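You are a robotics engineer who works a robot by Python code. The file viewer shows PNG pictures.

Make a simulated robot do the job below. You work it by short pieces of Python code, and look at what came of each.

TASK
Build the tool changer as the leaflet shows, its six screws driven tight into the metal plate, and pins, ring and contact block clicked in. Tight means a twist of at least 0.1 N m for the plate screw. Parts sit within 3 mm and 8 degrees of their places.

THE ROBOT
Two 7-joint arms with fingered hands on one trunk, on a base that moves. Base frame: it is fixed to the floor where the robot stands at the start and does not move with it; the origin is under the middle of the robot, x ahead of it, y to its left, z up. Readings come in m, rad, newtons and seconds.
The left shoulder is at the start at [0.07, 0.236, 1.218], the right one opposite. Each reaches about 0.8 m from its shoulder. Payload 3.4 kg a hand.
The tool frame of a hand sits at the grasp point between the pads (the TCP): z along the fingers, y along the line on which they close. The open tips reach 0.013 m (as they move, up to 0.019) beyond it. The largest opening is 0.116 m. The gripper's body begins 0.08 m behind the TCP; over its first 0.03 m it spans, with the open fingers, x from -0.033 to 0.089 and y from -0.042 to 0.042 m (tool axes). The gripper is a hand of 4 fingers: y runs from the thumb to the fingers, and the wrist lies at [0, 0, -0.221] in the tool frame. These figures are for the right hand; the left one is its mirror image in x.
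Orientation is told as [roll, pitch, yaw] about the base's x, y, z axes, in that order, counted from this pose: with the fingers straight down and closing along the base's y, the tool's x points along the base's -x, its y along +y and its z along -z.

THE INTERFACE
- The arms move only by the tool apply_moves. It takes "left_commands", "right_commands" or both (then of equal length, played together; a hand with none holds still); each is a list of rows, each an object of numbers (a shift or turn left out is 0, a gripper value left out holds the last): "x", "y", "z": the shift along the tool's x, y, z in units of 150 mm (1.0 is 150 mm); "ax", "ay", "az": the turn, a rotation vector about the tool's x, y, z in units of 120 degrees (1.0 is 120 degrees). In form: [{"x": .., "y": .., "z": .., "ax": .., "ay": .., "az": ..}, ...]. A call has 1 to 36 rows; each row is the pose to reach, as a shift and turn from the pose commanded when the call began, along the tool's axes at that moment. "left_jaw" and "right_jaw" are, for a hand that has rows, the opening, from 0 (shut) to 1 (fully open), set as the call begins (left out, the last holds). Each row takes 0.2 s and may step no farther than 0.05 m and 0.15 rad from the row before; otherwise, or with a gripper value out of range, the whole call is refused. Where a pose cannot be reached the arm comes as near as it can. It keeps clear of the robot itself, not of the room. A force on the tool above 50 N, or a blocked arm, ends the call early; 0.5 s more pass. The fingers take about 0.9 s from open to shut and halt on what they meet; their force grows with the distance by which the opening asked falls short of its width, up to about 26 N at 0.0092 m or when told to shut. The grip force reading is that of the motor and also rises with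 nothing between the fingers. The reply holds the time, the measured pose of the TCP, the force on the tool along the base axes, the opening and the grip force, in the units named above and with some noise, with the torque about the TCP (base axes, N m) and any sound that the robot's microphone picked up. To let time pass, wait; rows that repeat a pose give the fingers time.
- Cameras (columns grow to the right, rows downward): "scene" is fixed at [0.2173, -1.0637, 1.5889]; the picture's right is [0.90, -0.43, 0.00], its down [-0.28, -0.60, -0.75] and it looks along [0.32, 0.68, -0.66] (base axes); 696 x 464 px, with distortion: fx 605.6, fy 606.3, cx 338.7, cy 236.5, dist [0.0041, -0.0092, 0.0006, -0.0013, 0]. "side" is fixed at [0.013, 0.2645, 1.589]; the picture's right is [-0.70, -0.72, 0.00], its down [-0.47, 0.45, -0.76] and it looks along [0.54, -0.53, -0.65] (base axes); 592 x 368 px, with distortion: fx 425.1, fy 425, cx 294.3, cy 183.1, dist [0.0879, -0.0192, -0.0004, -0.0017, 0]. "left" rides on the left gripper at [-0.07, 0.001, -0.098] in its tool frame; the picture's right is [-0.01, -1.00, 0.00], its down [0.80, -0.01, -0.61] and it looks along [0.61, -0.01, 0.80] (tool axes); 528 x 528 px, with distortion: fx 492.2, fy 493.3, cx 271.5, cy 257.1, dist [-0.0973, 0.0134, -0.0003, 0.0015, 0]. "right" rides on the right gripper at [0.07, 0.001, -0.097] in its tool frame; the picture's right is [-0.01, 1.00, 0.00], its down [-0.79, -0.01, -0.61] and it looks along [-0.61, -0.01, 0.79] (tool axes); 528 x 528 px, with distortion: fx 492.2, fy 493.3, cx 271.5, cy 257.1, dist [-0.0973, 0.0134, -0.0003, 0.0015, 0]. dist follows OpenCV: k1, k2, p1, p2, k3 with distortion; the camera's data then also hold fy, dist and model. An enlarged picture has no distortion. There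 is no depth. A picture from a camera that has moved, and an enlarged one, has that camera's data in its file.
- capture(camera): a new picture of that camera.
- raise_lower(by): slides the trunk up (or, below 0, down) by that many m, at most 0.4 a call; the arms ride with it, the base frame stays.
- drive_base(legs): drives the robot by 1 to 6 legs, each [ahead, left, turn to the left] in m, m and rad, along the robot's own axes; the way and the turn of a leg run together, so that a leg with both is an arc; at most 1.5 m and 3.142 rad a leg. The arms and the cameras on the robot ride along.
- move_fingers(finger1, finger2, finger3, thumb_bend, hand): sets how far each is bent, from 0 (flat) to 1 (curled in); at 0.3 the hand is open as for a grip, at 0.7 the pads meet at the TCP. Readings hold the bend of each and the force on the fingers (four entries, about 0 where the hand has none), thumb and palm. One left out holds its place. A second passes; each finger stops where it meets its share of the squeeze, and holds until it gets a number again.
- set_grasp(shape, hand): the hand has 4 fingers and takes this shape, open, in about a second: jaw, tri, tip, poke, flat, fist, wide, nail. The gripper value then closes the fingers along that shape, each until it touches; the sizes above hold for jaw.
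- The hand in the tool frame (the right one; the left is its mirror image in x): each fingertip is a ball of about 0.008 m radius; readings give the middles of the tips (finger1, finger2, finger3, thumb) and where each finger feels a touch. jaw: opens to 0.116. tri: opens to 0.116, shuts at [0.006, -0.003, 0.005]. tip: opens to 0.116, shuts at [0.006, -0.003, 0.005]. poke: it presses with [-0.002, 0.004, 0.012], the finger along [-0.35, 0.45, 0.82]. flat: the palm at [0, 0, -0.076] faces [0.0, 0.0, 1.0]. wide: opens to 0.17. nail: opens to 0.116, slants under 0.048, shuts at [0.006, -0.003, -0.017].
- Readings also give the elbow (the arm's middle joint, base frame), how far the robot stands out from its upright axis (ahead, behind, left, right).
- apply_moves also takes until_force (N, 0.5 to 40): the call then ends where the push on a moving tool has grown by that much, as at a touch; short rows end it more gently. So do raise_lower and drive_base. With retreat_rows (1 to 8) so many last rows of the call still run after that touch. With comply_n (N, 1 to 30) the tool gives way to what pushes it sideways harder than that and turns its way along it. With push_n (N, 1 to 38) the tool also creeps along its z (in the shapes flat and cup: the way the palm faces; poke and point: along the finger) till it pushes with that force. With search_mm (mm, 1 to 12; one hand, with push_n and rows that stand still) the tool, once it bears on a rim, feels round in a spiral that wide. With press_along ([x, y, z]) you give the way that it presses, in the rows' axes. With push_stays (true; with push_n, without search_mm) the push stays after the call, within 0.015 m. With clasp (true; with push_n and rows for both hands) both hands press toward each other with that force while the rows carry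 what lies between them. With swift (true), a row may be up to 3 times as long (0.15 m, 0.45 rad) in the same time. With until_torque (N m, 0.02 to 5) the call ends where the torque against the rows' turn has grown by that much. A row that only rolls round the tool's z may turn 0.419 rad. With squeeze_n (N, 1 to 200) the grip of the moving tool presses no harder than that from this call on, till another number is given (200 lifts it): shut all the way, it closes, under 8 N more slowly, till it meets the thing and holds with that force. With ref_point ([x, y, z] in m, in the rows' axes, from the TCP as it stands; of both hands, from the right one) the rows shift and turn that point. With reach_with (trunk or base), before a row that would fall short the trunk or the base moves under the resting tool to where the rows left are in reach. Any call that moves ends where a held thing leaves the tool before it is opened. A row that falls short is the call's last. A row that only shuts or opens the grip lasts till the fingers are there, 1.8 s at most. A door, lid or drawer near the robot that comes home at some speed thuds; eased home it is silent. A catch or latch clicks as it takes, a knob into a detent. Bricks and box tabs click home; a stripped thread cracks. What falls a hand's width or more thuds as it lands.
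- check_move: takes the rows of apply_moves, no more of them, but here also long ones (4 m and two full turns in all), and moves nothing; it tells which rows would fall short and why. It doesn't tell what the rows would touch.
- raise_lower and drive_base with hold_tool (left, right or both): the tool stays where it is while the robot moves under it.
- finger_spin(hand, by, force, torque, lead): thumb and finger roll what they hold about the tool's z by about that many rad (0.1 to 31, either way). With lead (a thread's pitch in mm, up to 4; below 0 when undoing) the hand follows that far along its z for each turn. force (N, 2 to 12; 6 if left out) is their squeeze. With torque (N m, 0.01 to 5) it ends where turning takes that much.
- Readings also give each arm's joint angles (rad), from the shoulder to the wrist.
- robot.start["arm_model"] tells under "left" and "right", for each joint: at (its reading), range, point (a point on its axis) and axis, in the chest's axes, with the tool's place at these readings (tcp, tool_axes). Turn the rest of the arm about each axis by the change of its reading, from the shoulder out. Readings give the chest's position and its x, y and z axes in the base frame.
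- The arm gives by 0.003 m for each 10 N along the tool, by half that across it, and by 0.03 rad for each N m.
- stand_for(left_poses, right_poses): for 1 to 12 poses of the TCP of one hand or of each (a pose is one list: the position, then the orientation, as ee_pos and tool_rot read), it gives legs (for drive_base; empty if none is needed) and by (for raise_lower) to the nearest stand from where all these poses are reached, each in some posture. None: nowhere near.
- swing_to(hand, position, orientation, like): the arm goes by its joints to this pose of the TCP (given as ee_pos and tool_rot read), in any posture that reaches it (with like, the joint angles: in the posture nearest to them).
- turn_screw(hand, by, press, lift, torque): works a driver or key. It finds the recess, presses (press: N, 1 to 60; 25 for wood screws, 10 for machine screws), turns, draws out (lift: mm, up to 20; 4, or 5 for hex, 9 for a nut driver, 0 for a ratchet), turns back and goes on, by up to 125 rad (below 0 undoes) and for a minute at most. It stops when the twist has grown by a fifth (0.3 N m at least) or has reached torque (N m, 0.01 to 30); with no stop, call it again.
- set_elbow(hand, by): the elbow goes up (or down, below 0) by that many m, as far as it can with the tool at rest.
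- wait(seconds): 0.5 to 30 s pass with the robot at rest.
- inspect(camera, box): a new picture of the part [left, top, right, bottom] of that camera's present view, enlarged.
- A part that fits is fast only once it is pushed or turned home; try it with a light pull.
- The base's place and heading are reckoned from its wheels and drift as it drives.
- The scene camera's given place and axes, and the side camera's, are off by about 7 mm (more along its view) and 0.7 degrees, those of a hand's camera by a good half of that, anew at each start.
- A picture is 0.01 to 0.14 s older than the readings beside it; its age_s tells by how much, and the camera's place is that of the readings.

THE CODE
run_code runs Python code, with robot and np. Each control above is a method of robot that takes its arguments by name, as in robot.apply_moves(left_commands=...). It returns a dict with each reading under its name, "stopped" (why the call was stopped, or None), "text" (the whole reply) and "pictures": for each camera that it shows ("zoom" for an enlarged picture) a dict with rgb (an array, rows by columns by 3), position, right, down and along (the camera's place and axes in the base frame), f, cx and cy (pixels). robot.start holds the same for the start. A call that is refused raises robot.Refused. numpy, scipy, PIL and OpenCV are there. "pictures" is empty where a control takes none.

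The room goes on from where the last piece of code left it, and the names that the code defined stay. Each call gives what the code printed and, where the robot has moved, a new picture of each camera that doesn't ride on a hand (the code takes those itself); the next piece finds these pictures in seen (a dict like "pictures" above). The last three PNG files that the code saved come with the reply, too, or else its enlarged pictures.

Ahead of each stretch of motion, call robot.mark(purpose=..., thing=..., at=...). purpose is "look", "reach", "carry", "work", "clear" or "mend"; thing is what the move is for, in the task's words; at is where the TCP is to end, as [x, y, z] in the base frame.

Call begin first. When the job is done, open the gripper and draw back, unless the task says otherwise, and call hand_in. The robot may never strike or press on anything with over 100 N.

Request:
begin()

```text
The code runs in /workdir/runs/start0.
t: 0.0
left_ee_pos: [0.4359, -0.0462, 1.1861]
left_tool_rot: [-0.001, 0.002, -0.001]
left_force: [0.5, 0.5, 0.4]
left_wrist_torque: [0.03, 0.03, -0.04]
left_gripper_width: 0.1159
left_finger_force: 0.0
left_shape: jaw
left_bend: [0.3, 0.3, 0.3, 0.3]
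left_finger forces: [0.0, 0.1, 0.0, 0.0, 0.1, 0.0]
left_fingertips: [[-0.0186, 0.0666, 0.0049], [0.0193, 0.0663, 0.005], [0.0191, -0.0656, 0.0042], [-0.0195, -0.0667, 0.0044]]
left_joint angles: [2.1, 0.08, -1.634, 1.288, -1.059, 1.696, -0.346]
left_elbow: [0.3079, 0.2275, 1.353]
right_ee_pos: [0.3567, -0.443, 1.1689]
right_tool_rot: [0.003, 0.0, -0.001]
right_force: [0.4, -0.2, 0.5]
right_wrist_torque: [0.0, -0.01, 0.02]
right_gripper_width: 0.1161
right_finger_force: 0.1
right_shape: jaw
right_bend: [0.3, 0.3, 0.3, 0.3]
right_finger forces: [0.0, 0.0, 0.0, 0.0, 0.1, 0.0]
right_fingertips: [[0.0192, 0.0656, 0.0045], [-0.0195, 0.0663, 0.0052], [-0.0196, -0.0663, 0.0053], [0.0194, -0.0666, 0.0048]]
right_joint angles: [0.353, 1.747, 0.086, 1.864, 1.874, -1.936, -1.244]
right_elbow: [0.08, -0.5042, 1.2766]
trunk travel left (down, up): [-0.725, 0.215]
robot x, y, heading: [-0.001, -0.0009, -0.0]
stands out: [0.532, 0.263, 0.296, 0.571]
chest position: [0.0021, -0.0024, 1.219]
chest axes: [[1.0, 0.0, -0.0022], [0.0, 1.0, 0.0018], [0.0022, -0.0018, 1.0]]
at 0 s; pictures: scene, side
```

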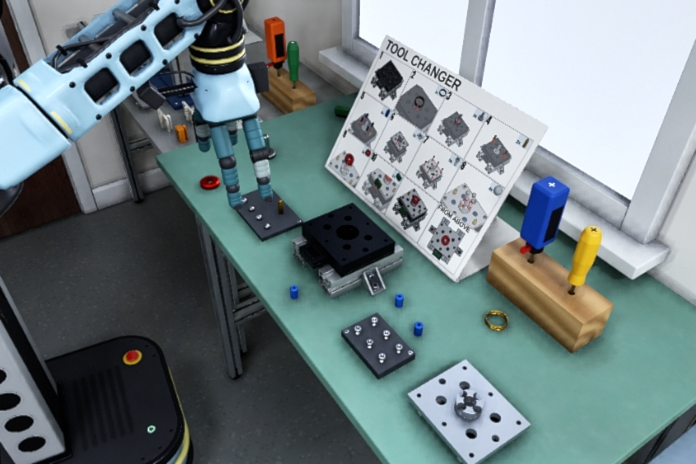

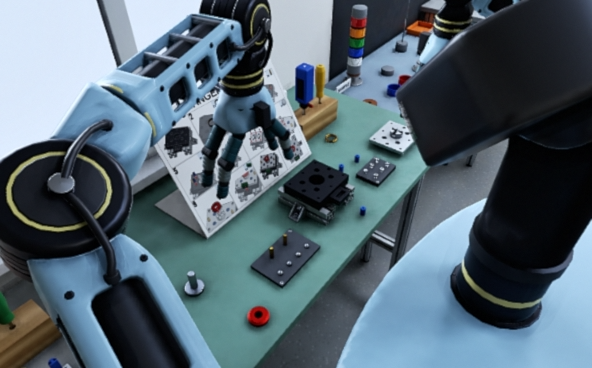

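```python
from PIL import Image
import cv2, os
print(os.getcwd())
print(robot.start.keys())
def save(p,name,scale=1):
    im=Image.fromarray(p['rgb'])
    if scale!=1: im=im.resize((int(im.width*scale),int(im.height*scale)),Image.LANCZOS)
    im.save(name)
r=robot.inspect(camera='scene',box=[320,25,560,290])
print(r['text']); p=r['pictures']['zoom']; print({k:v for k,v in p.items() if k!='rgb'}, p['rgb'].shape)
save(p,'leaf.png')
print(robot.start['arm_model'])
```

```text
/workdir/runs/start0
dict_keys(['stopped', 'text', 't', 'left_ee_pos', 'left_tool_rot', 'left_force', 'left_wrist_torque', 'left_gripper_width', 'left_finger_force', 'left_shape', 'left_bend', 'left_finger forces', 'left_fingertips', 'left_joint angles', 'left_elbow', 'right_ee_pos', 'right_tool_rot', 'right_force', 'right_wrist_torque', 'right_gripper_width', 'right_finger_force', 'right_shape', 'right_bend', 'right_finger forces', 'right_fingertips', 'right_joint angles', 'right_elbow', 'trunk travel left (down, up)', 'robot x, y, heading', 'stands out', 'chest position', 'chest axes', 'pictures', 'arm_model'])
1.73 times; it has an f, cx and cy of its own
{'position': array([ 0.2173, -1.0637,  1.5889]), 'right': array([ 0.9038, -0.428 ,  0.    ]), 'down': array([-0.284 , -0.5996, -0.7482]), 'along': array([ 0.3203,  0.6762, -0.6635]), 'f': 1050.5, 'cx': 171.8, 'cy': 366.9, 'age_s': 0.04} (460, 696, 3)
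{'left': {'at': [2.09928, 0.08046, -1.63345, 1.28893, -1.05907, 1.69629, -0.34523], 'range': [[-1.15192, 2.96706], [-0.40143, 2.56563], [-2.56563, 2.56563], [0.03491, 2.51327], [-2.86234, 2.86234], [-2.00713, 2.00713], [-3.00197, 3.00197]], 'point': [[0.0673, 0.1713, -0.0001], [0.0673, 0.2382, -0.0002], [0.1378, 0.2449, 0.0412], [0.3053, 0.2319, 0.1374], [0.3608, 0.1515, 0.164], [0.4301, -0.0411, 0.1906], [0.4303, -0.0412, 0.1356]], 'axis': [[0.0, -1.0, 0.0018], [-0.5062, 0.0015, 0.8624], [-0.8596, -0.0812, -0.5044], [0.5008, 0.0609, -0.8634], [-0.336, 0.933, -0.1291], [0.9407, 0.3391, 0.0024], [-0.0036, 0.0028, 1.0]], 'slides': [False, False, False, False, False, False, False], 'tcp': [0.4309, -0.0417, -0.0308], 'tool_axes': [[-1.0, -0.0008, -0.0036], [-0.0008, 1.0, -0.0028], [0.0036, -0.0028, -1.0]]}, 'right': {'at': [0.35256, 1.7476, 0.08587, 1.86471, 1.87501, -1.93505, -1.24529], 'range': [[-1.15192, 2.96706], [-0.40143, 2.56563], [-2.56563, 2.56563], [0.03491, 2.51327], [-2.86234, 2.86234], [-2.00713, 2.00713], [-3.00197, 3.00197]], 'point': [[0.0673, -0.167, 0.0005], [0.0673, -0.2339, 0.0007], [0.0623, -0.3147, 0.0143], [0.0765, -0.5026, 0.0584], [0.1682, -0.5004, 0.1014], [0.3506, -0.4384, 0.1754], [0.3508, -0.4385, 0.1204]], 'axis': [[0.0, -1.0, 0.0018], [-0.9377, -0.0006, -0.3474], [-0.0611, -0.9841, 0.1667], [-0.4211, 0.1769, 0.8896], [0.8839, 0.3002, 0.3587], [0.3204, -0.9473, 0.0033], [0.0036, -0.0022, -1.0]], 'slides': [False, False, False, False, False, False, False], 'tcp': [0.3514, -0.4389, -0.046], 'tool_axes': [[-1.0, -0.0007, -0.0036], [-0.0007, 1.0, -0.0022], [0.0036, -0.0022, -1.0]]}}
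at 0 s; pictures: leaf.png
```

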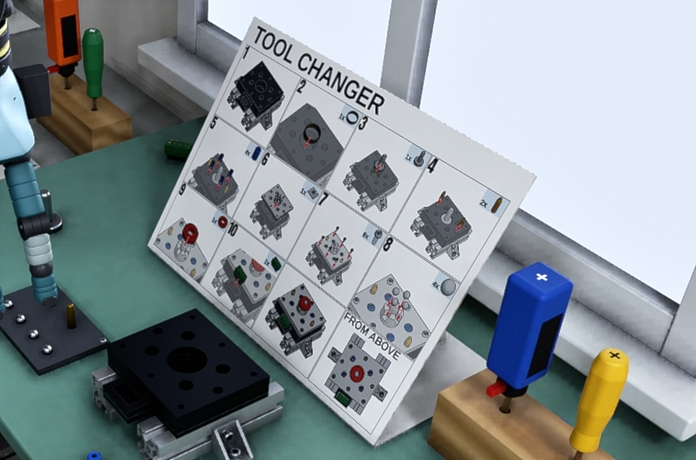

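```python
def zoom(cam,box,name=None,scale=1):
    r=robot.inspect(camera=cam,box=list(box)); p=r['pictures']['zoom']
    if name: save(p,name,scale)
    return p
zoom('scene',[350,50,466,140],'a.png',1.5)
zoom('scene',[420,90,536,190],'b.png',1.5)
zoom('scene',[322,100,438,200],'c.png',1.5)
```

```text
at 0 s; pictures: a.png, b.png, c.png
```

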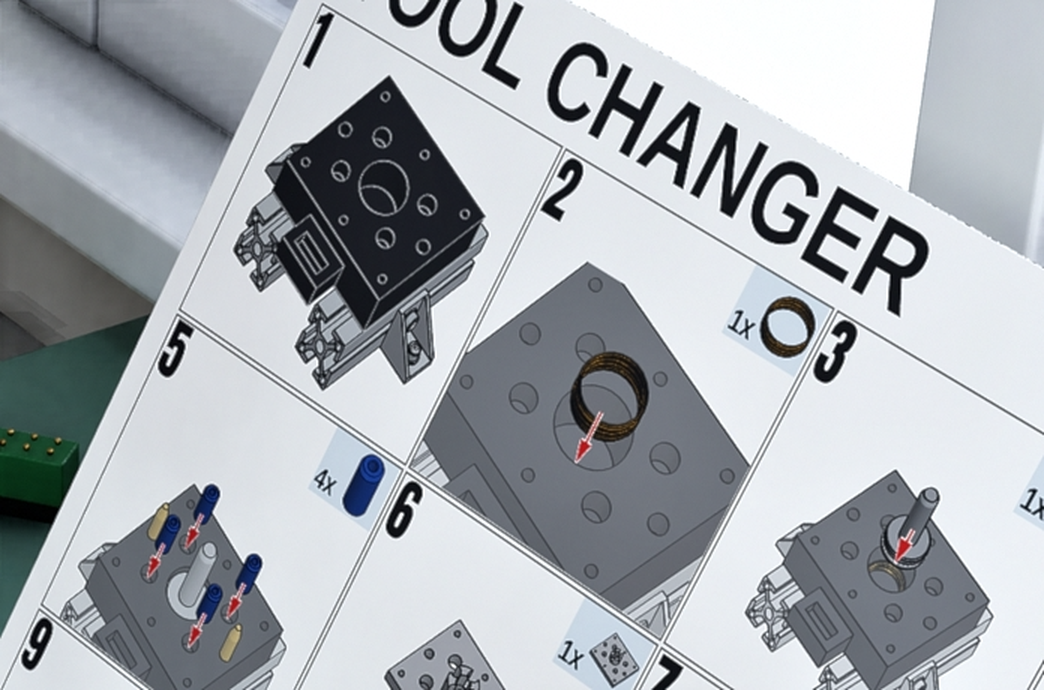

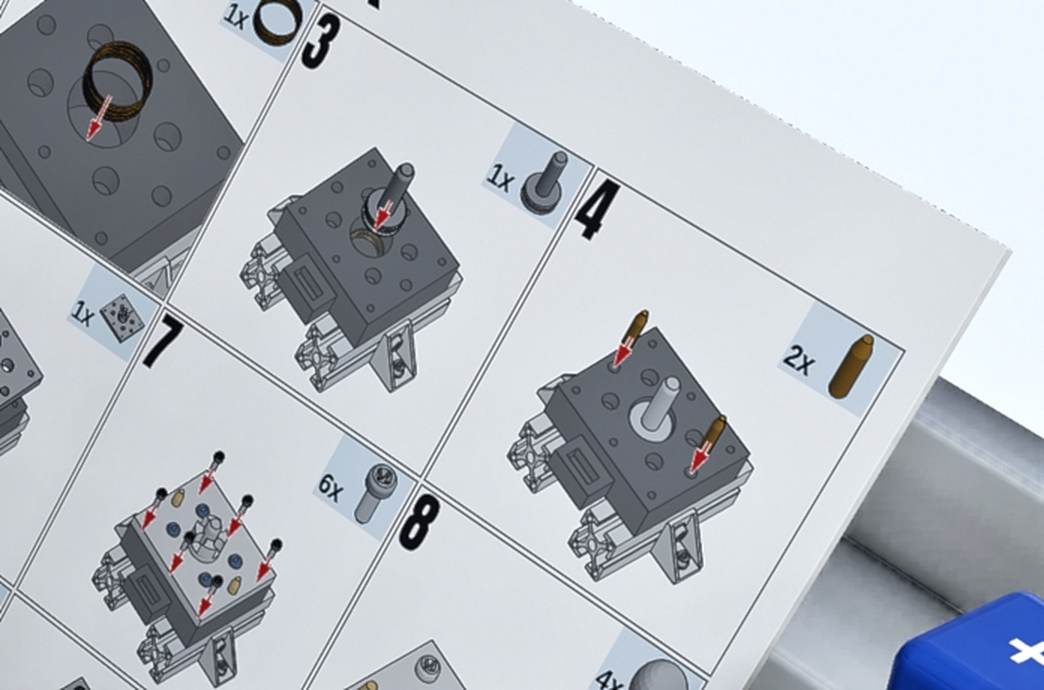

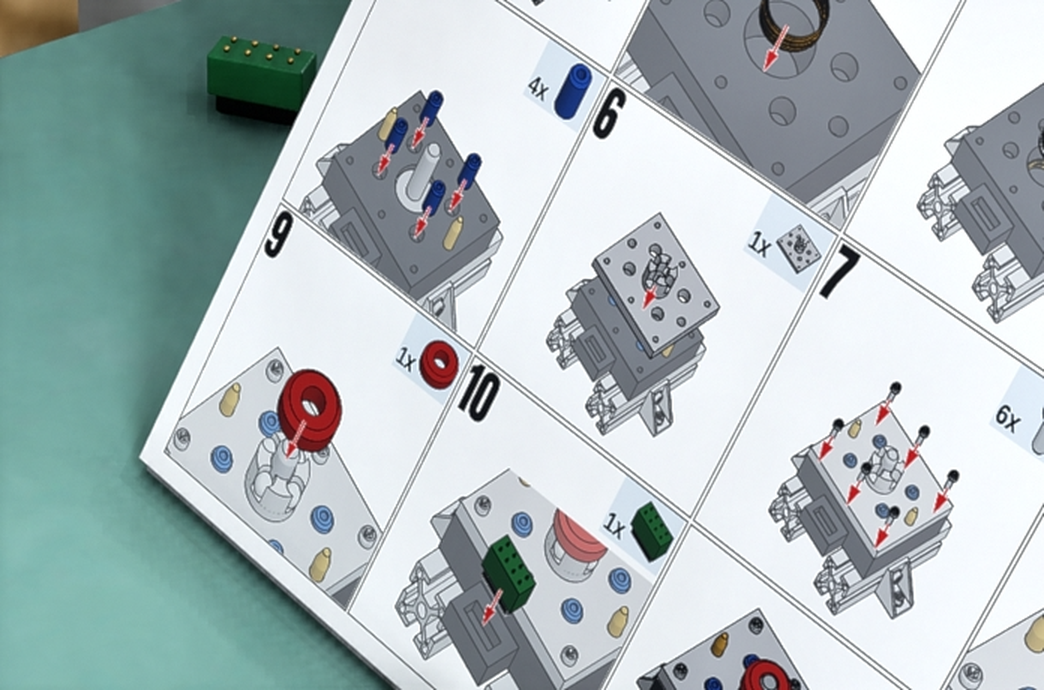

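```python
zoom('scene',[380,150,510,240],'a.png',1.5)
zoom('scene',[380,185,496,280],'b.png',1.5)
zoom('scene',[280,195,420,305],'c.png',1.5)
```

```text
at 0 s; pictures: a.png, b.png, c.png
```

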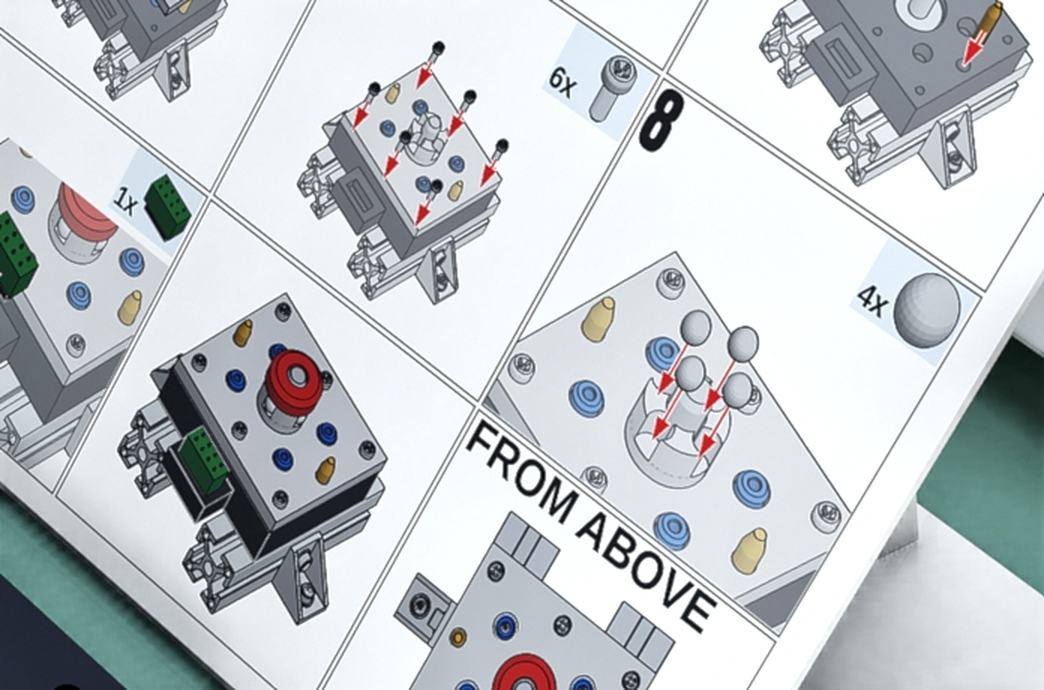

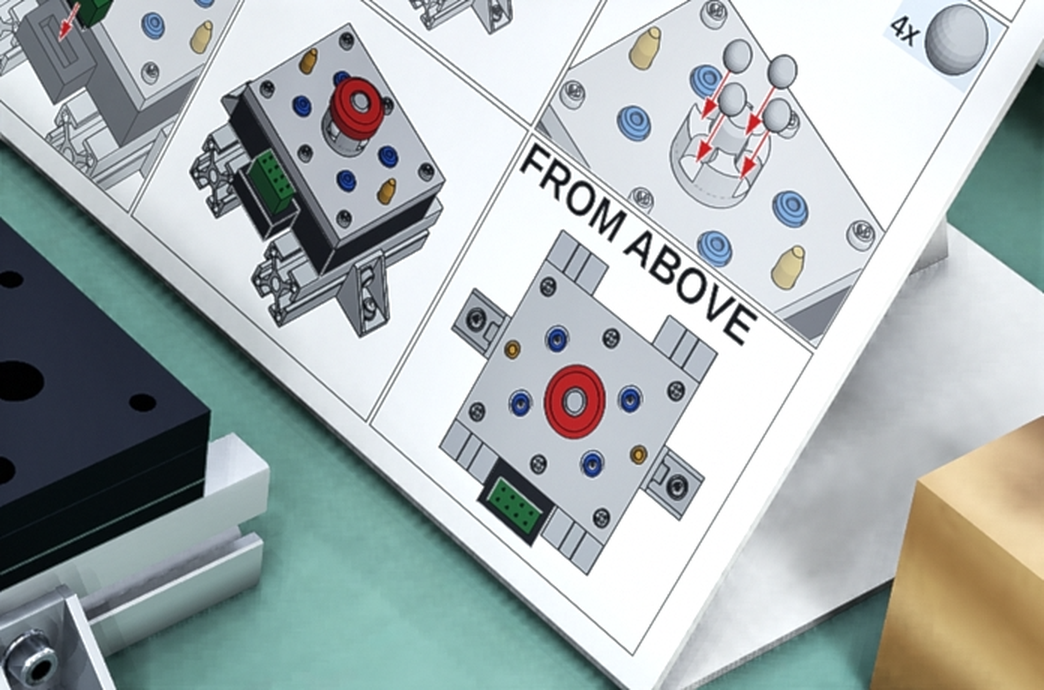

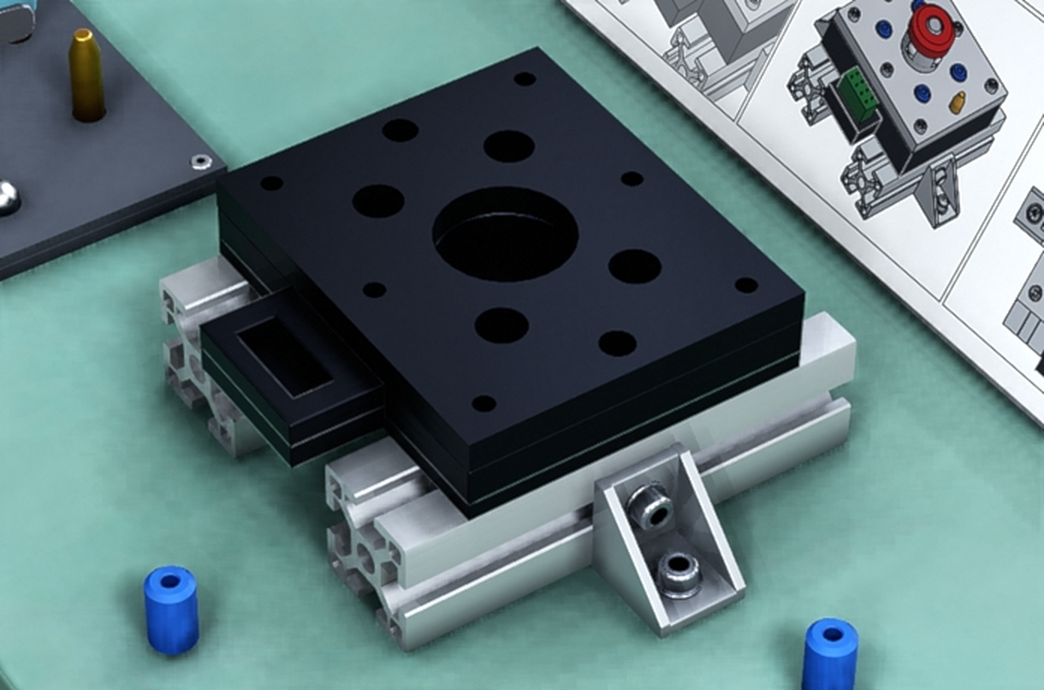

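```python
zoom('scene',[325,285,441,385],'a.png',1.5)
zoom('scene',[400,350,540,464],'b.png',1.5)
zoom('scene',[470,170,630,360],'c.png',1.5)
```

```text
at 0 s; pictures: a.png, b.png, c.png
```

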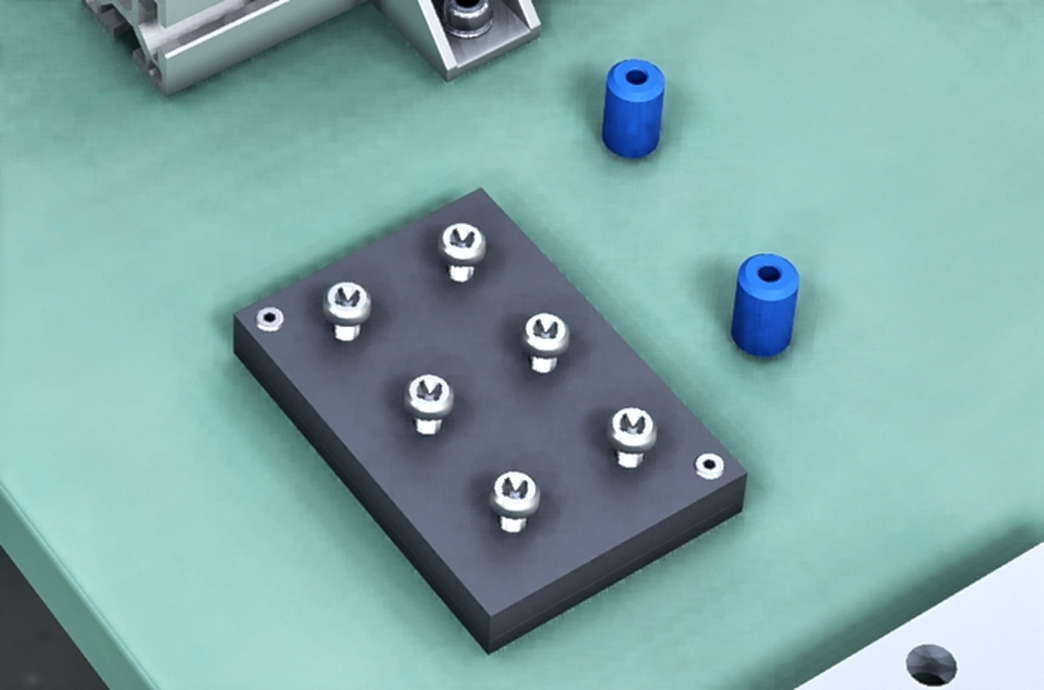

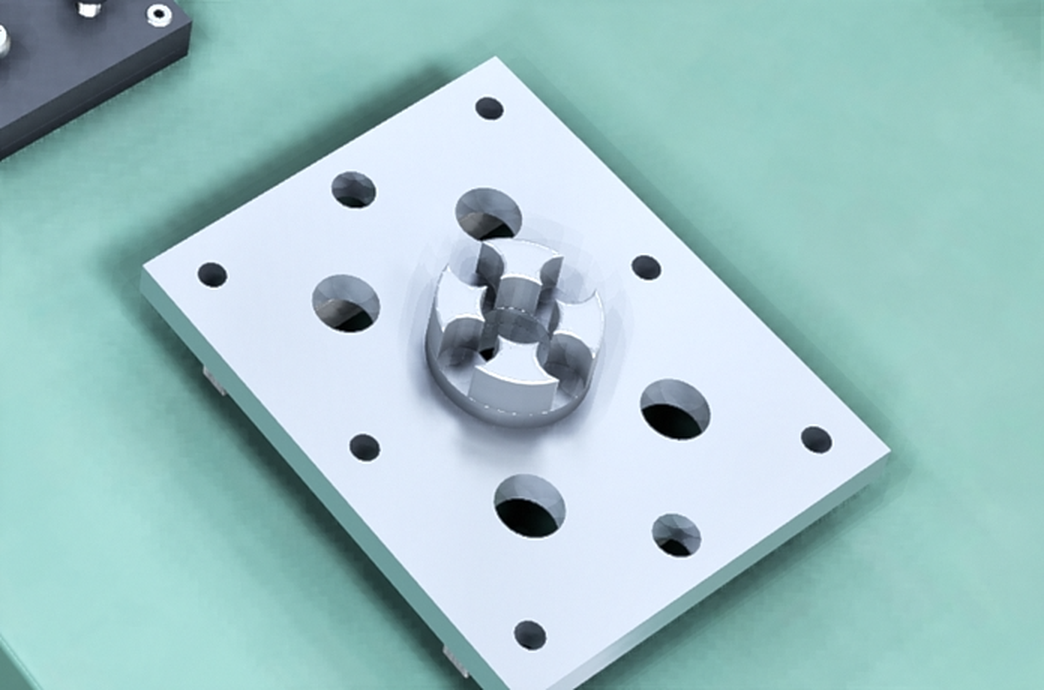

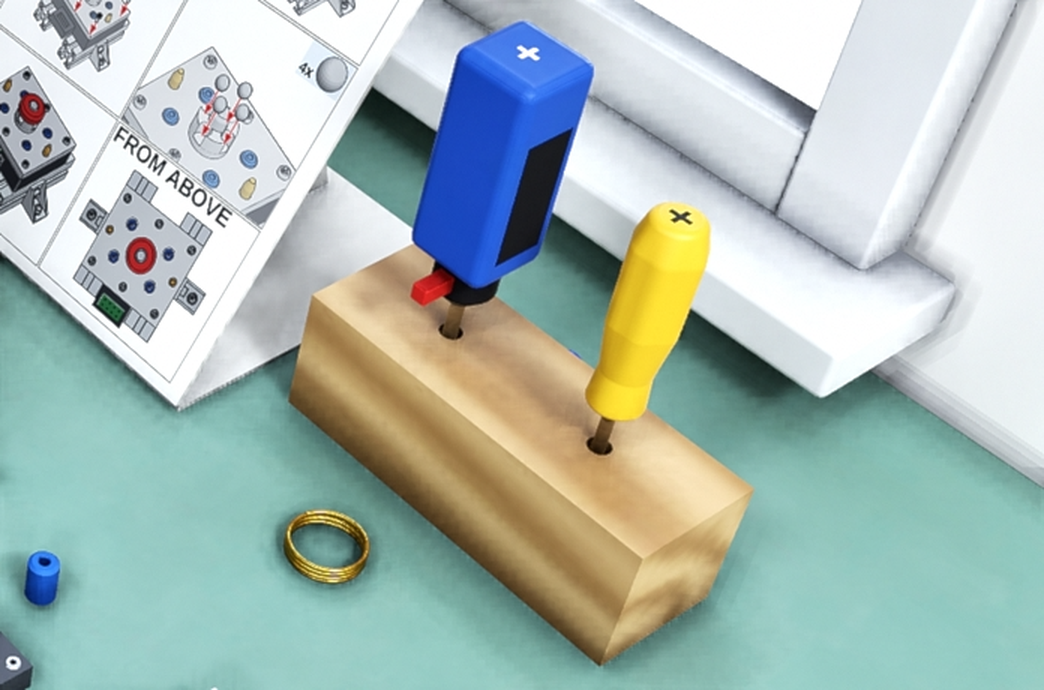

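```python
zoom('side',[170,210,330,340],'a.png',1.5)
zoom('side',[270,110,430,230],'b.png',1.5)
zoom('scene',[180,130,320,250],'c.png',1.5)
```

```text
at 0 s; pictures: a.png, b.png, c.png
```

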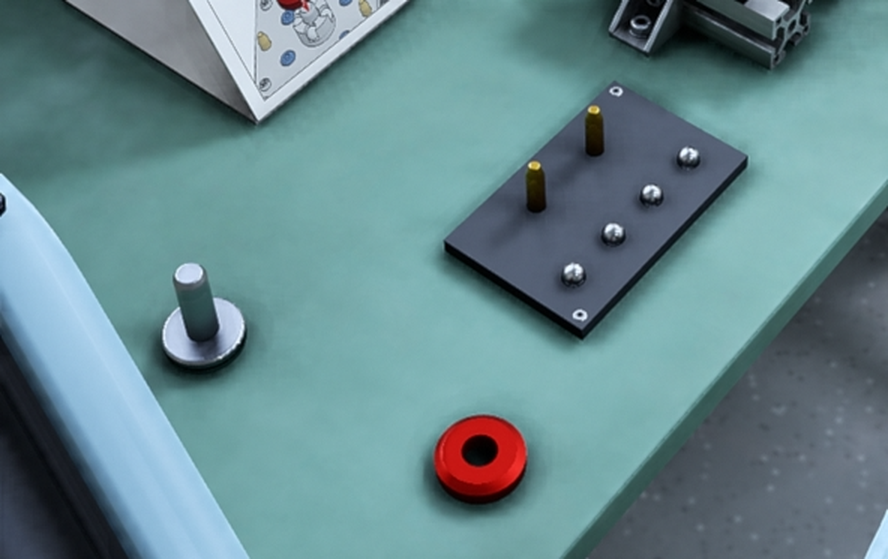

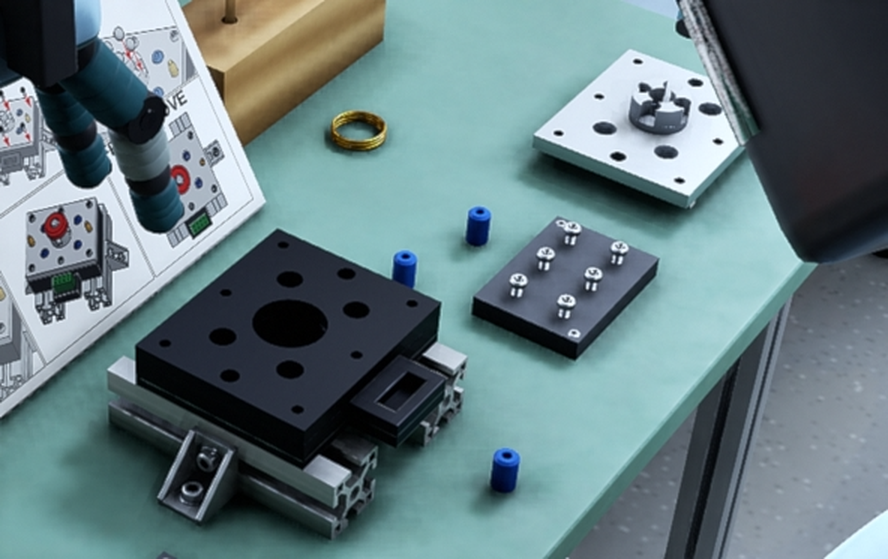

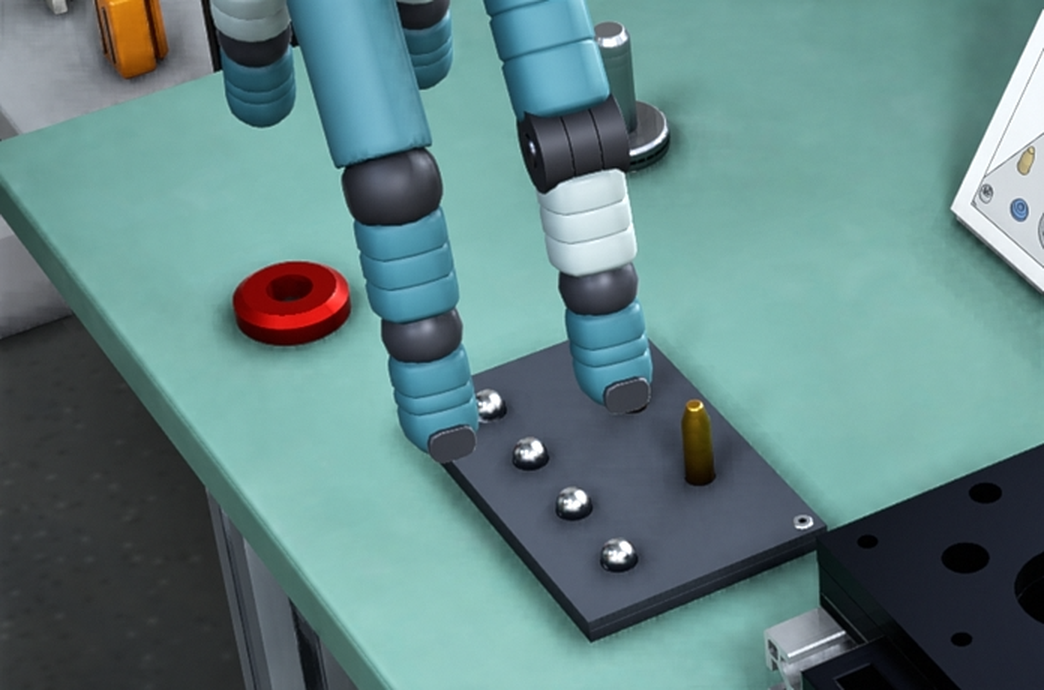

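```python
def cap(cam,name=None,scale=1):
    r=robot.capture(camera=cam); p=r['pictures'][cam]
    if name: save(p,name,scale)
    return p
L0=cap('left','a.png',1.5); R0=cap('right','b.png',1.5)
print({k:v for k,v in L0.items() if k!='rgb'});print({k:v for k,v in R0.items() if k!='rgb'})
zoom('scene',[520,230,600,290],'c.png',1.5)
```

```text
{'position': array([ 0.506 , -0.0448,  1.2825]), 'right': array([ 0.0099, -1.    , -0.0017]), 'down': array([-0.795 , -0.0089,  0.6066]), 'along': array([-0.6065, -0.0046, -0.795 ]), 'f': 492.2, 'cx': 271.5, 'cy': 257.1, 'fy': 493.3, 'dist': array([-0.0973,  0.0134, -0.0003,  0.0015,  0.    ]), 'model': 'radial', 'age_s': 0.014}
{'position': array([ 0.288 , -0.4437,  1.2672]), 'right': array([8.3e-03, 1.0e+00, 7.0e-04]), 'down': array([ 0.7956, -0.0071,  0.6058]), 'along': array([ 0.6057, -0.0044, -0.7956]), 'f': 492.2, 'cx': 271.5, 'cy': 257.1, 'fy': 493.3, 'dist': array([-0.0973,  0.0134, -0.0003,  0.0015,  0.    ]), 'model': 'radial', 'age_s': 0.015}
at 0 s; pictures: a.png, b.png, c.png
```

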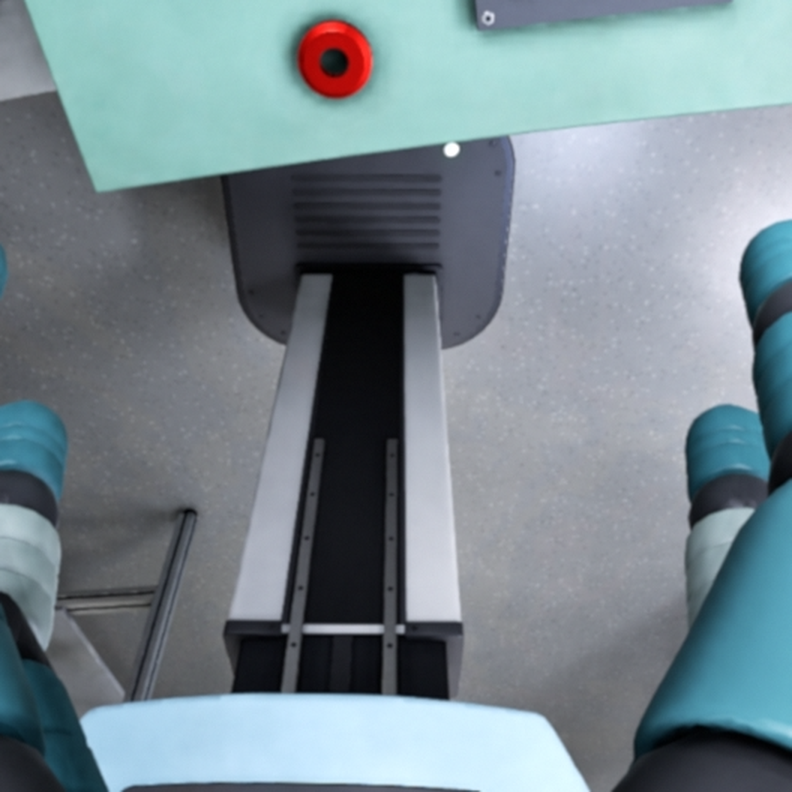

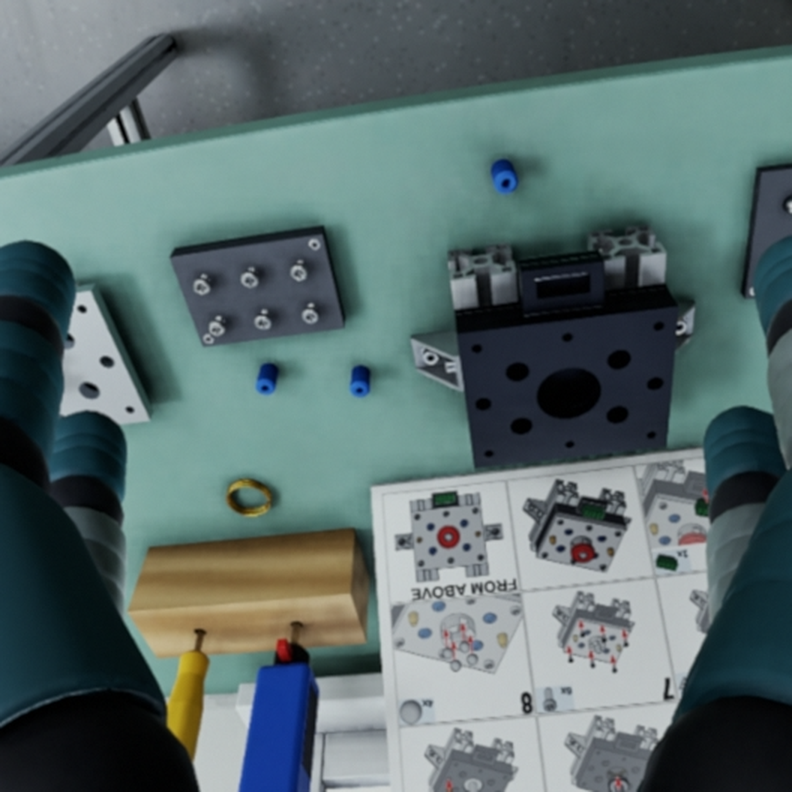

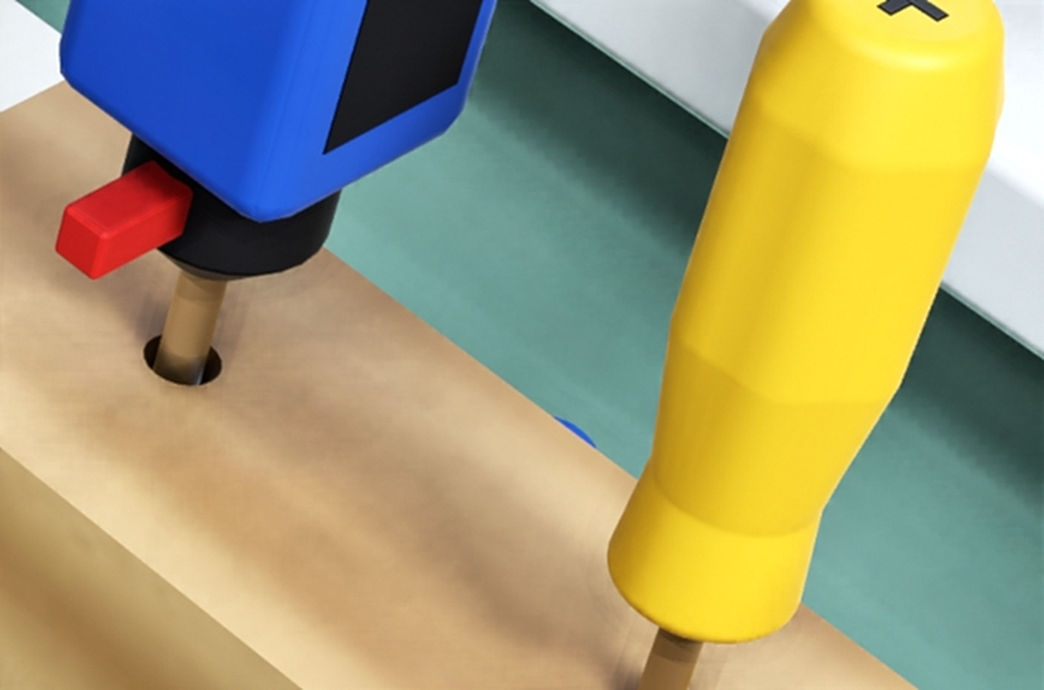

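```python
import pickle
from scipy.spatial.transform import Rotation as Rot
from scipy.optimize import least_squares
from PIL import ImageDraw
np.set_printoptions(precision=4,suppress=True,linewidth=160)
def camR(p): 
    M=np.array([p['right'],p['down'],p['along']],float)
    U,_,Vt=np.linalg.svd(M); return U@Vt
def Kmat(p): return np.array([[p['f'],0,p['cx']],[0,p.get('fy',p['f']),p['cy']],[0,0,1.]])
def proj(p,X):
    X=np.atleast_2d(np.array(X,float)); c=(X-np.array(p['position']))@camR(p).T
    d=np.array(p.get('dist',np.zeros(5)),float)
    uv,_=cv2.projectPoints(c.reshape(-1,1,3),np.zeros(3),np.zeros(3),Kmat(p),d)
    return uv.reshape(-1,2)
def ray(p,uv):
    d=np.array(p.get('dist',np.zeros(5)),float)
    n=cv2.undistortPoints(np.array(uv,float).reshape(1,1,2),Kmat(p),d).ravel()
    v=camR(p).T@np.array([n[0],n[1],1.]); return np.array(p['position'],float),v/np.linalg.norm(v)
def onz(p,uv,z):
    o,v=ray(p,uv); return o+v*(z-o[2])/v[2]
def tri(*obs):
    A=np.zeros((3,3));b=np.zeros(3);rs=[ray(p,uv) for p,uv in obs]
    for o,v in rs:
        M=np.eye(3)-np.outer(v,v);A+=M;b+=M@o
    X=np.linalg.solve(A,b)
    return X,[round(float(np.linalg.norm(np.cross(X-o,v))*1000),2) for o,v in rs]
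def grid(p,name,scale=1.5,step=50,marks=None,gamma=1):
    a=p['rgb']
    if gamma!=1: a=(255*(a/255.)**gamma).astype(np.uint8)
    im=Image.fromarray(a); im=im.resize((int(im.width*scale),int(im.height*scale)),Image.LANCZOS)
    d=ImageDraw.Draw(im)
    if step:
      for x in range(0,a.shape[1],step):
        X=(x+.5)*scale-.5; d.line([X,0,X,8],fill=(255,0,255)); d.text((X+2,8),str(x),fill=(255,0,255))
      for y in range(0,a.shape[0],step):
        Y=(y+.5)*scale-.5; d.line([0,Y,8,Y],fill=(255,0,255)); d.text((10,Y),str(y),fill=(255,0,255))
    if marks is not None:
        for u,v in marks:
            X=(u+.5)*scale-.5;Y=(v+.5)*scale-.5; d.line([X-4,Y,X+4,Y],fill=(255,0,0)); d.line([X,Y-4,X,Y+4],fill=(255,0,0))
    im.save(name)
Z={}
Z['sc_base']=zoom('scene',[286,198,410,290]); Z['si_base']=zoom('side',[270,150,368,215]); Z['r_base']=zoom('right',[290,160,460,330])
for k,n in zip(['sc_base','si_base','r_base'],'abc'):
    grid(Z[k],n+'.png',gamma=0.6); print(k,Z[k]['rgb'].shape,Z[k]['f'],Z[k]['cx'],Z[k]['cy'])
```

```text
sc_base (460, 696, 3) 3029.0 301.4 192.3
si_base (373, 592, 3) 2441.2 154.4 189.9
r_base (528, 528, 3) 1502.1 -56.6 301.4
at 0 s; pictures: a.png, b.png, c.png
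```

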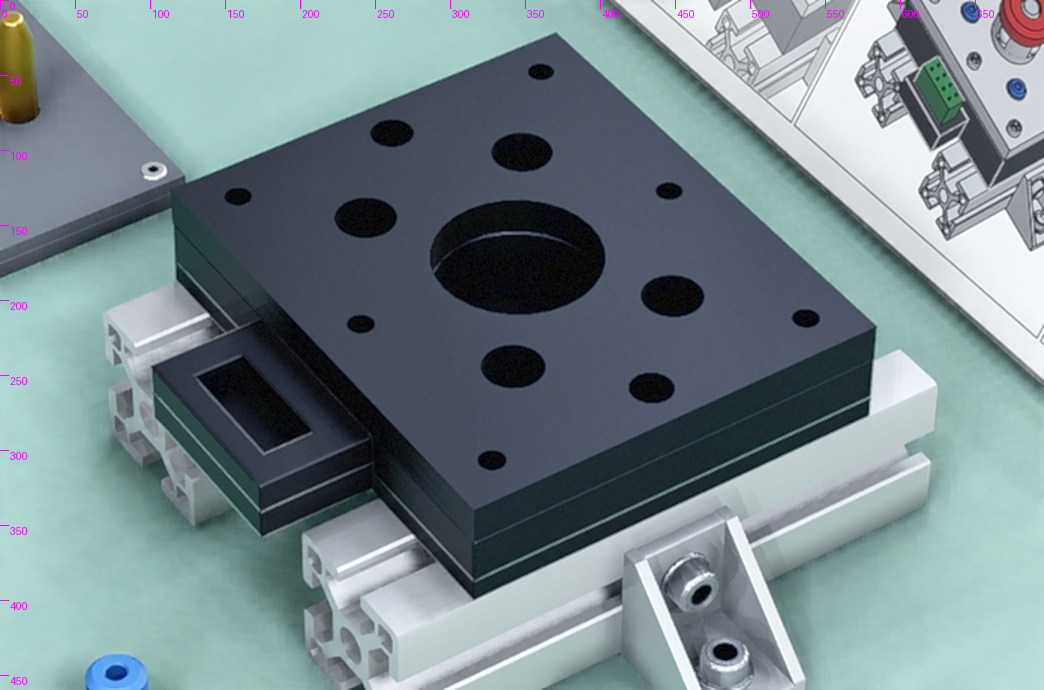

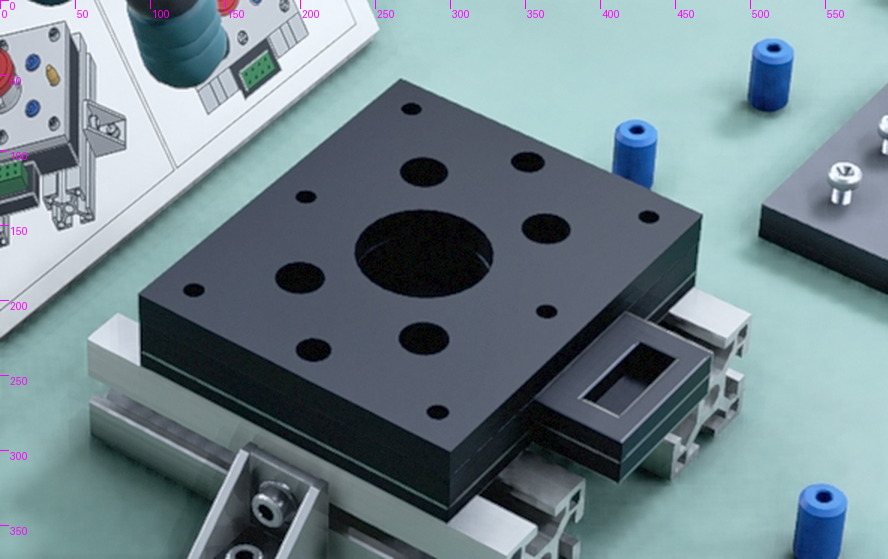

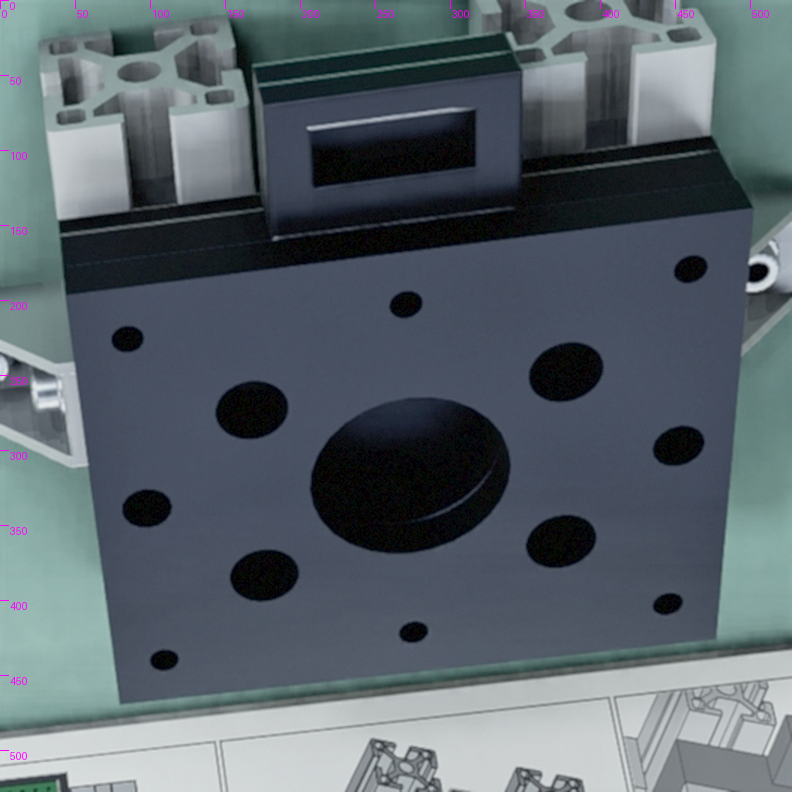

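```python
from scipy import ndimage as ndi
def blob(p,uv,thr=None,dark=True,win=70):
    g=cv2.GaussianBlur(p['rgb'].astype(np.float32).mean(2),(0,0),0.7)
    u,v=int(round(uv[0])),int(round(uv[1]))
    if thr is None: thr=g[v,u]+12
    m=g<thr if dark else g>thr
    lab,n=ndi.label(m); mm=ndi.binary_fill_holes(lab==lab[v,u])
    cs,_=cv2.findContours(mm.astype(np.uint8),cv2.RETR_EXTERNAL,cv2.CHAIN_APPROX_NONE)
    c=max(cs,key=len); e=cv2.fitEllipse(c)
    ys,xs=np.nonzero(mm)
    return np.array([xs.mean(),ys.mean()]),e,c.reshape(-1,2)
# names: s=screw (F front/near robot, B back; L left(+y), M, R), b=bushing, p=pin, c=centre
pk={'sc_base':dict(sBL=(540,72),pL=(392,133),bBL=(521,152),sFL=(238,197),bFL=(365,217),sBM=(669,190),c=(517,270),bBR=(672,295),sBR=(805,318),sFM=(360,324),bFR=(513,366),pR=(651,388),sFR=(491,460)),
'si_base':dict(sBR=(411,108),bBR=(424,172),pR=(527,161),sBM=(306,197),sFR=(648,216),bFR=(546,228),c=(424,260),bBL=(300,277),sBL=(193,290),sFM=(546,311),bFL=(423,338),pL=(313,349),sFL=(437,412)),
'r_base':dict(sFR=(127,339),sFM=(405,304),sFL=(690,268),bFR=(251,409),bFL=(566,371),c=(400,490),pR=(147,508),pL=(678,445),bBR=(264,575),bBL=(561,541),sBR=(164,659),sBM=(413,631),sBL=(667,603))}
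OB={}
for k in pk:
    g=Z[k]['rgb'].mean(2)
    OB[k]={}
    for n,uv in pk[k].items():
        uv=np.array(uv)/1.5
        c,e,_=blob(Z[k],uv,thr={'sc_base':20,'si_base':17,'r_base':20}[k])
        OB[k][n]=c
        print(k,n,c,np.round(e[1],1),np.round(uv,1))
for n in pk['sc_base']:
    print(n,*tri(*[(Z[k],OB[k][n]) for k in pk]))
```

```text
sc_base sBL [360.   47.5] [ 9.5 16.6] [360.  48.]
sc_base pL [260.8153  88.3837] [17.3 28.3] [261.3  88.7]
sc_base bBL [347.42   101.0887] [24.6 39.7] [347.3 101.3]
sc_base sFL [158.1649 130.484 ] [11.5 18.4] [158.7 131.3]
sc_base bFL [243.3716 144.7804] [26.1 41. ] [243.3 144.7]
sc_base sBM [445.6623 127.0199] [10.2 16.6] [446.  126.7]
sc_base c [344.589  171.1364] [ 75.1 115.3] [344.7 180. ]
sc_base bBR [447.9103 196.9114] [26.3 40.9] [448.  196.7]
sc_base sBR [536.7561 211.8598] [10.5 17.5] [536.7 212. ]
sc_base sFM [240.0492 215.5082] [11.4 18.1] [240. 216.]
sc_base bFR [341.6429 243.9296] [27.8 41.9] [342. 244.]
sc_base pR [434.0424 258.3263] [19.2 29. ] [434.  258.7]
sc_base sFR [327.5077 306.4667] [12.5 17.7] [327.3 306.7]
si_base sBR [273.8462  72.359 ] [ 7.  11.9] [274.  72.]
si_base bBR [282.0776 114.4214] [18.5 30.4] [282.7 114.7]
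si_base pR [351.4889 107.7956] [12.1 21.1] [351.3 107.3]
si_base sBM [203.4598 130.8161] [ 7.  13.3] [204.  131.3]
si_base sFR [431.9875 144.4125] [ 7.  12.2] [432. 144.]
si_base bFR [363.563  152.1606] [18.6 31.2] [364. 152.]
si_base c [281.9235 168.8911] [57.6 89.7] [282.7 173.3]
si_base bBL [199.4953 185.0169] [20.  31.5] [200.  184.7]
si_base sBL [128.6842 193.1474] [ 8.  12.9] [128.7 193.3]
si_base sFM [363.9886 207.4205] [ 7.3 12.8] [364.  207.3]
si_base bFL [282.079  225.5601] [20.6 32.2] [282.  225.3]
si_base pL [208.5986 233.0251] [14.2 22.6] [208.7 232.7]
si_base sFL [291.45 274.65] [ 8.  13.5] [291.3 274.7]
r_base sFR [ 84.5819 225.6522] [16.6 20.9] [ 84.7 226. ]
r_base sFM [270.1954 202.5309] [16.7 21.4] [270.  202.7]
r_base sFL [460.037  178.9414] [16.8 22.5] [460.  178.7]
r_base bFR [167.4719 272.9733] [37.4 47.7] [167.3 272.7]
r_base bFL [376.9287 247.6377] [37.5 49.8] [377.3 247.3]
r_base c [273.1056 316.7343] [100.1 134.2] [266.7 326.7]
r_base pR [ 97.5364 338.397 ] [24.6 32.1] [ 98.  338.7]
r_base pL [451.9874 296.8627] [24.8 34.5] [452.  296.7]
r_base bBR [175.7828 383.1538] [33.1 45.2] [176.  383.3]
r_base bBL [373.5903 360.5496] [33.5 46.5] [374.  360.7]
r_base sBR [109.0644 439.5792] [12.8 18. ] [109.3 439.3]
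r_base sBM [275.1542 420.9801] [12.4 18.5] [275.3 420.7]
r_base sBL [444.7397 402.2055] [12.9 19.4] [444.7 402. ]
sBL [ 0.6054 -0.2892  0.8964] [4.22, 5.3, 7.75]
pL [ 0.5626 -0.2952  0.8965] [4.12, 5.52, 7.73]
bBL [ 0.5877 -0.315   0.8964] [4.04, 5.44, 7.69]
sFL [ 0.5199 -0.3012  0.8966] [3.96, 5.74, 7.65]
bFL [ 0.5441 -0.3211  0.8965] [3.9, 5.62, 7.62]
sBM [ 0.613  -0.3428  0.8964] [3.95, 5.39, 7.69]
c [ 0.5703 -0.3487  0.8961] [3.83, 5.51, 7.57]
bBR [ 0.5966 -0.3765  0.8963] [3.7, 5.54, 7.62]
sBR [ 0.6207 -0.3964  0.8963] [3.67, 5.52, 7.68]
sFM [ 0.5276 -0.3548  0.8965] [3.63, 5.81, 7.57]
bFR [ 0.5529 -0.3827  0.8964] [3.52, 5.73, 7.55]
pR [ 0.5781 -0.4025  0.8963] [3.47, 5.71, 7.59]
sFR [ 0.5354 -0.4085  0.8963] [3.26, 5.87, 7.5]
at 0 s; pictures: none, as the robot has not moved
```

```python
Z['sc_scr']=zoom('scene',[325,285,441,385]); Z['si_scr']=zoom('side',[325,120,423,195]); Z['r_scr']=zoom('right',[105,140,255,290])
for k,n in zip(['sc_scr','si_scr','r_scr'],'abc'):
    grid(Z[k],n+'.png',gamma=1); print(k,Z[k]['rgb'].shape,Z[k]['f'],Z[k]['cx'],Z[k]['cy'])
```

```text
sc_scr (460, 696, 3) 2789.0 143.6 -223.1
si_scr (373, 592, 3) 2119.3 -99.4 313.7
r_scr (528, 528, 3) 1696.8 584.7 411.4
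at 0 s; pictures: a.png, b.png, c.png
```

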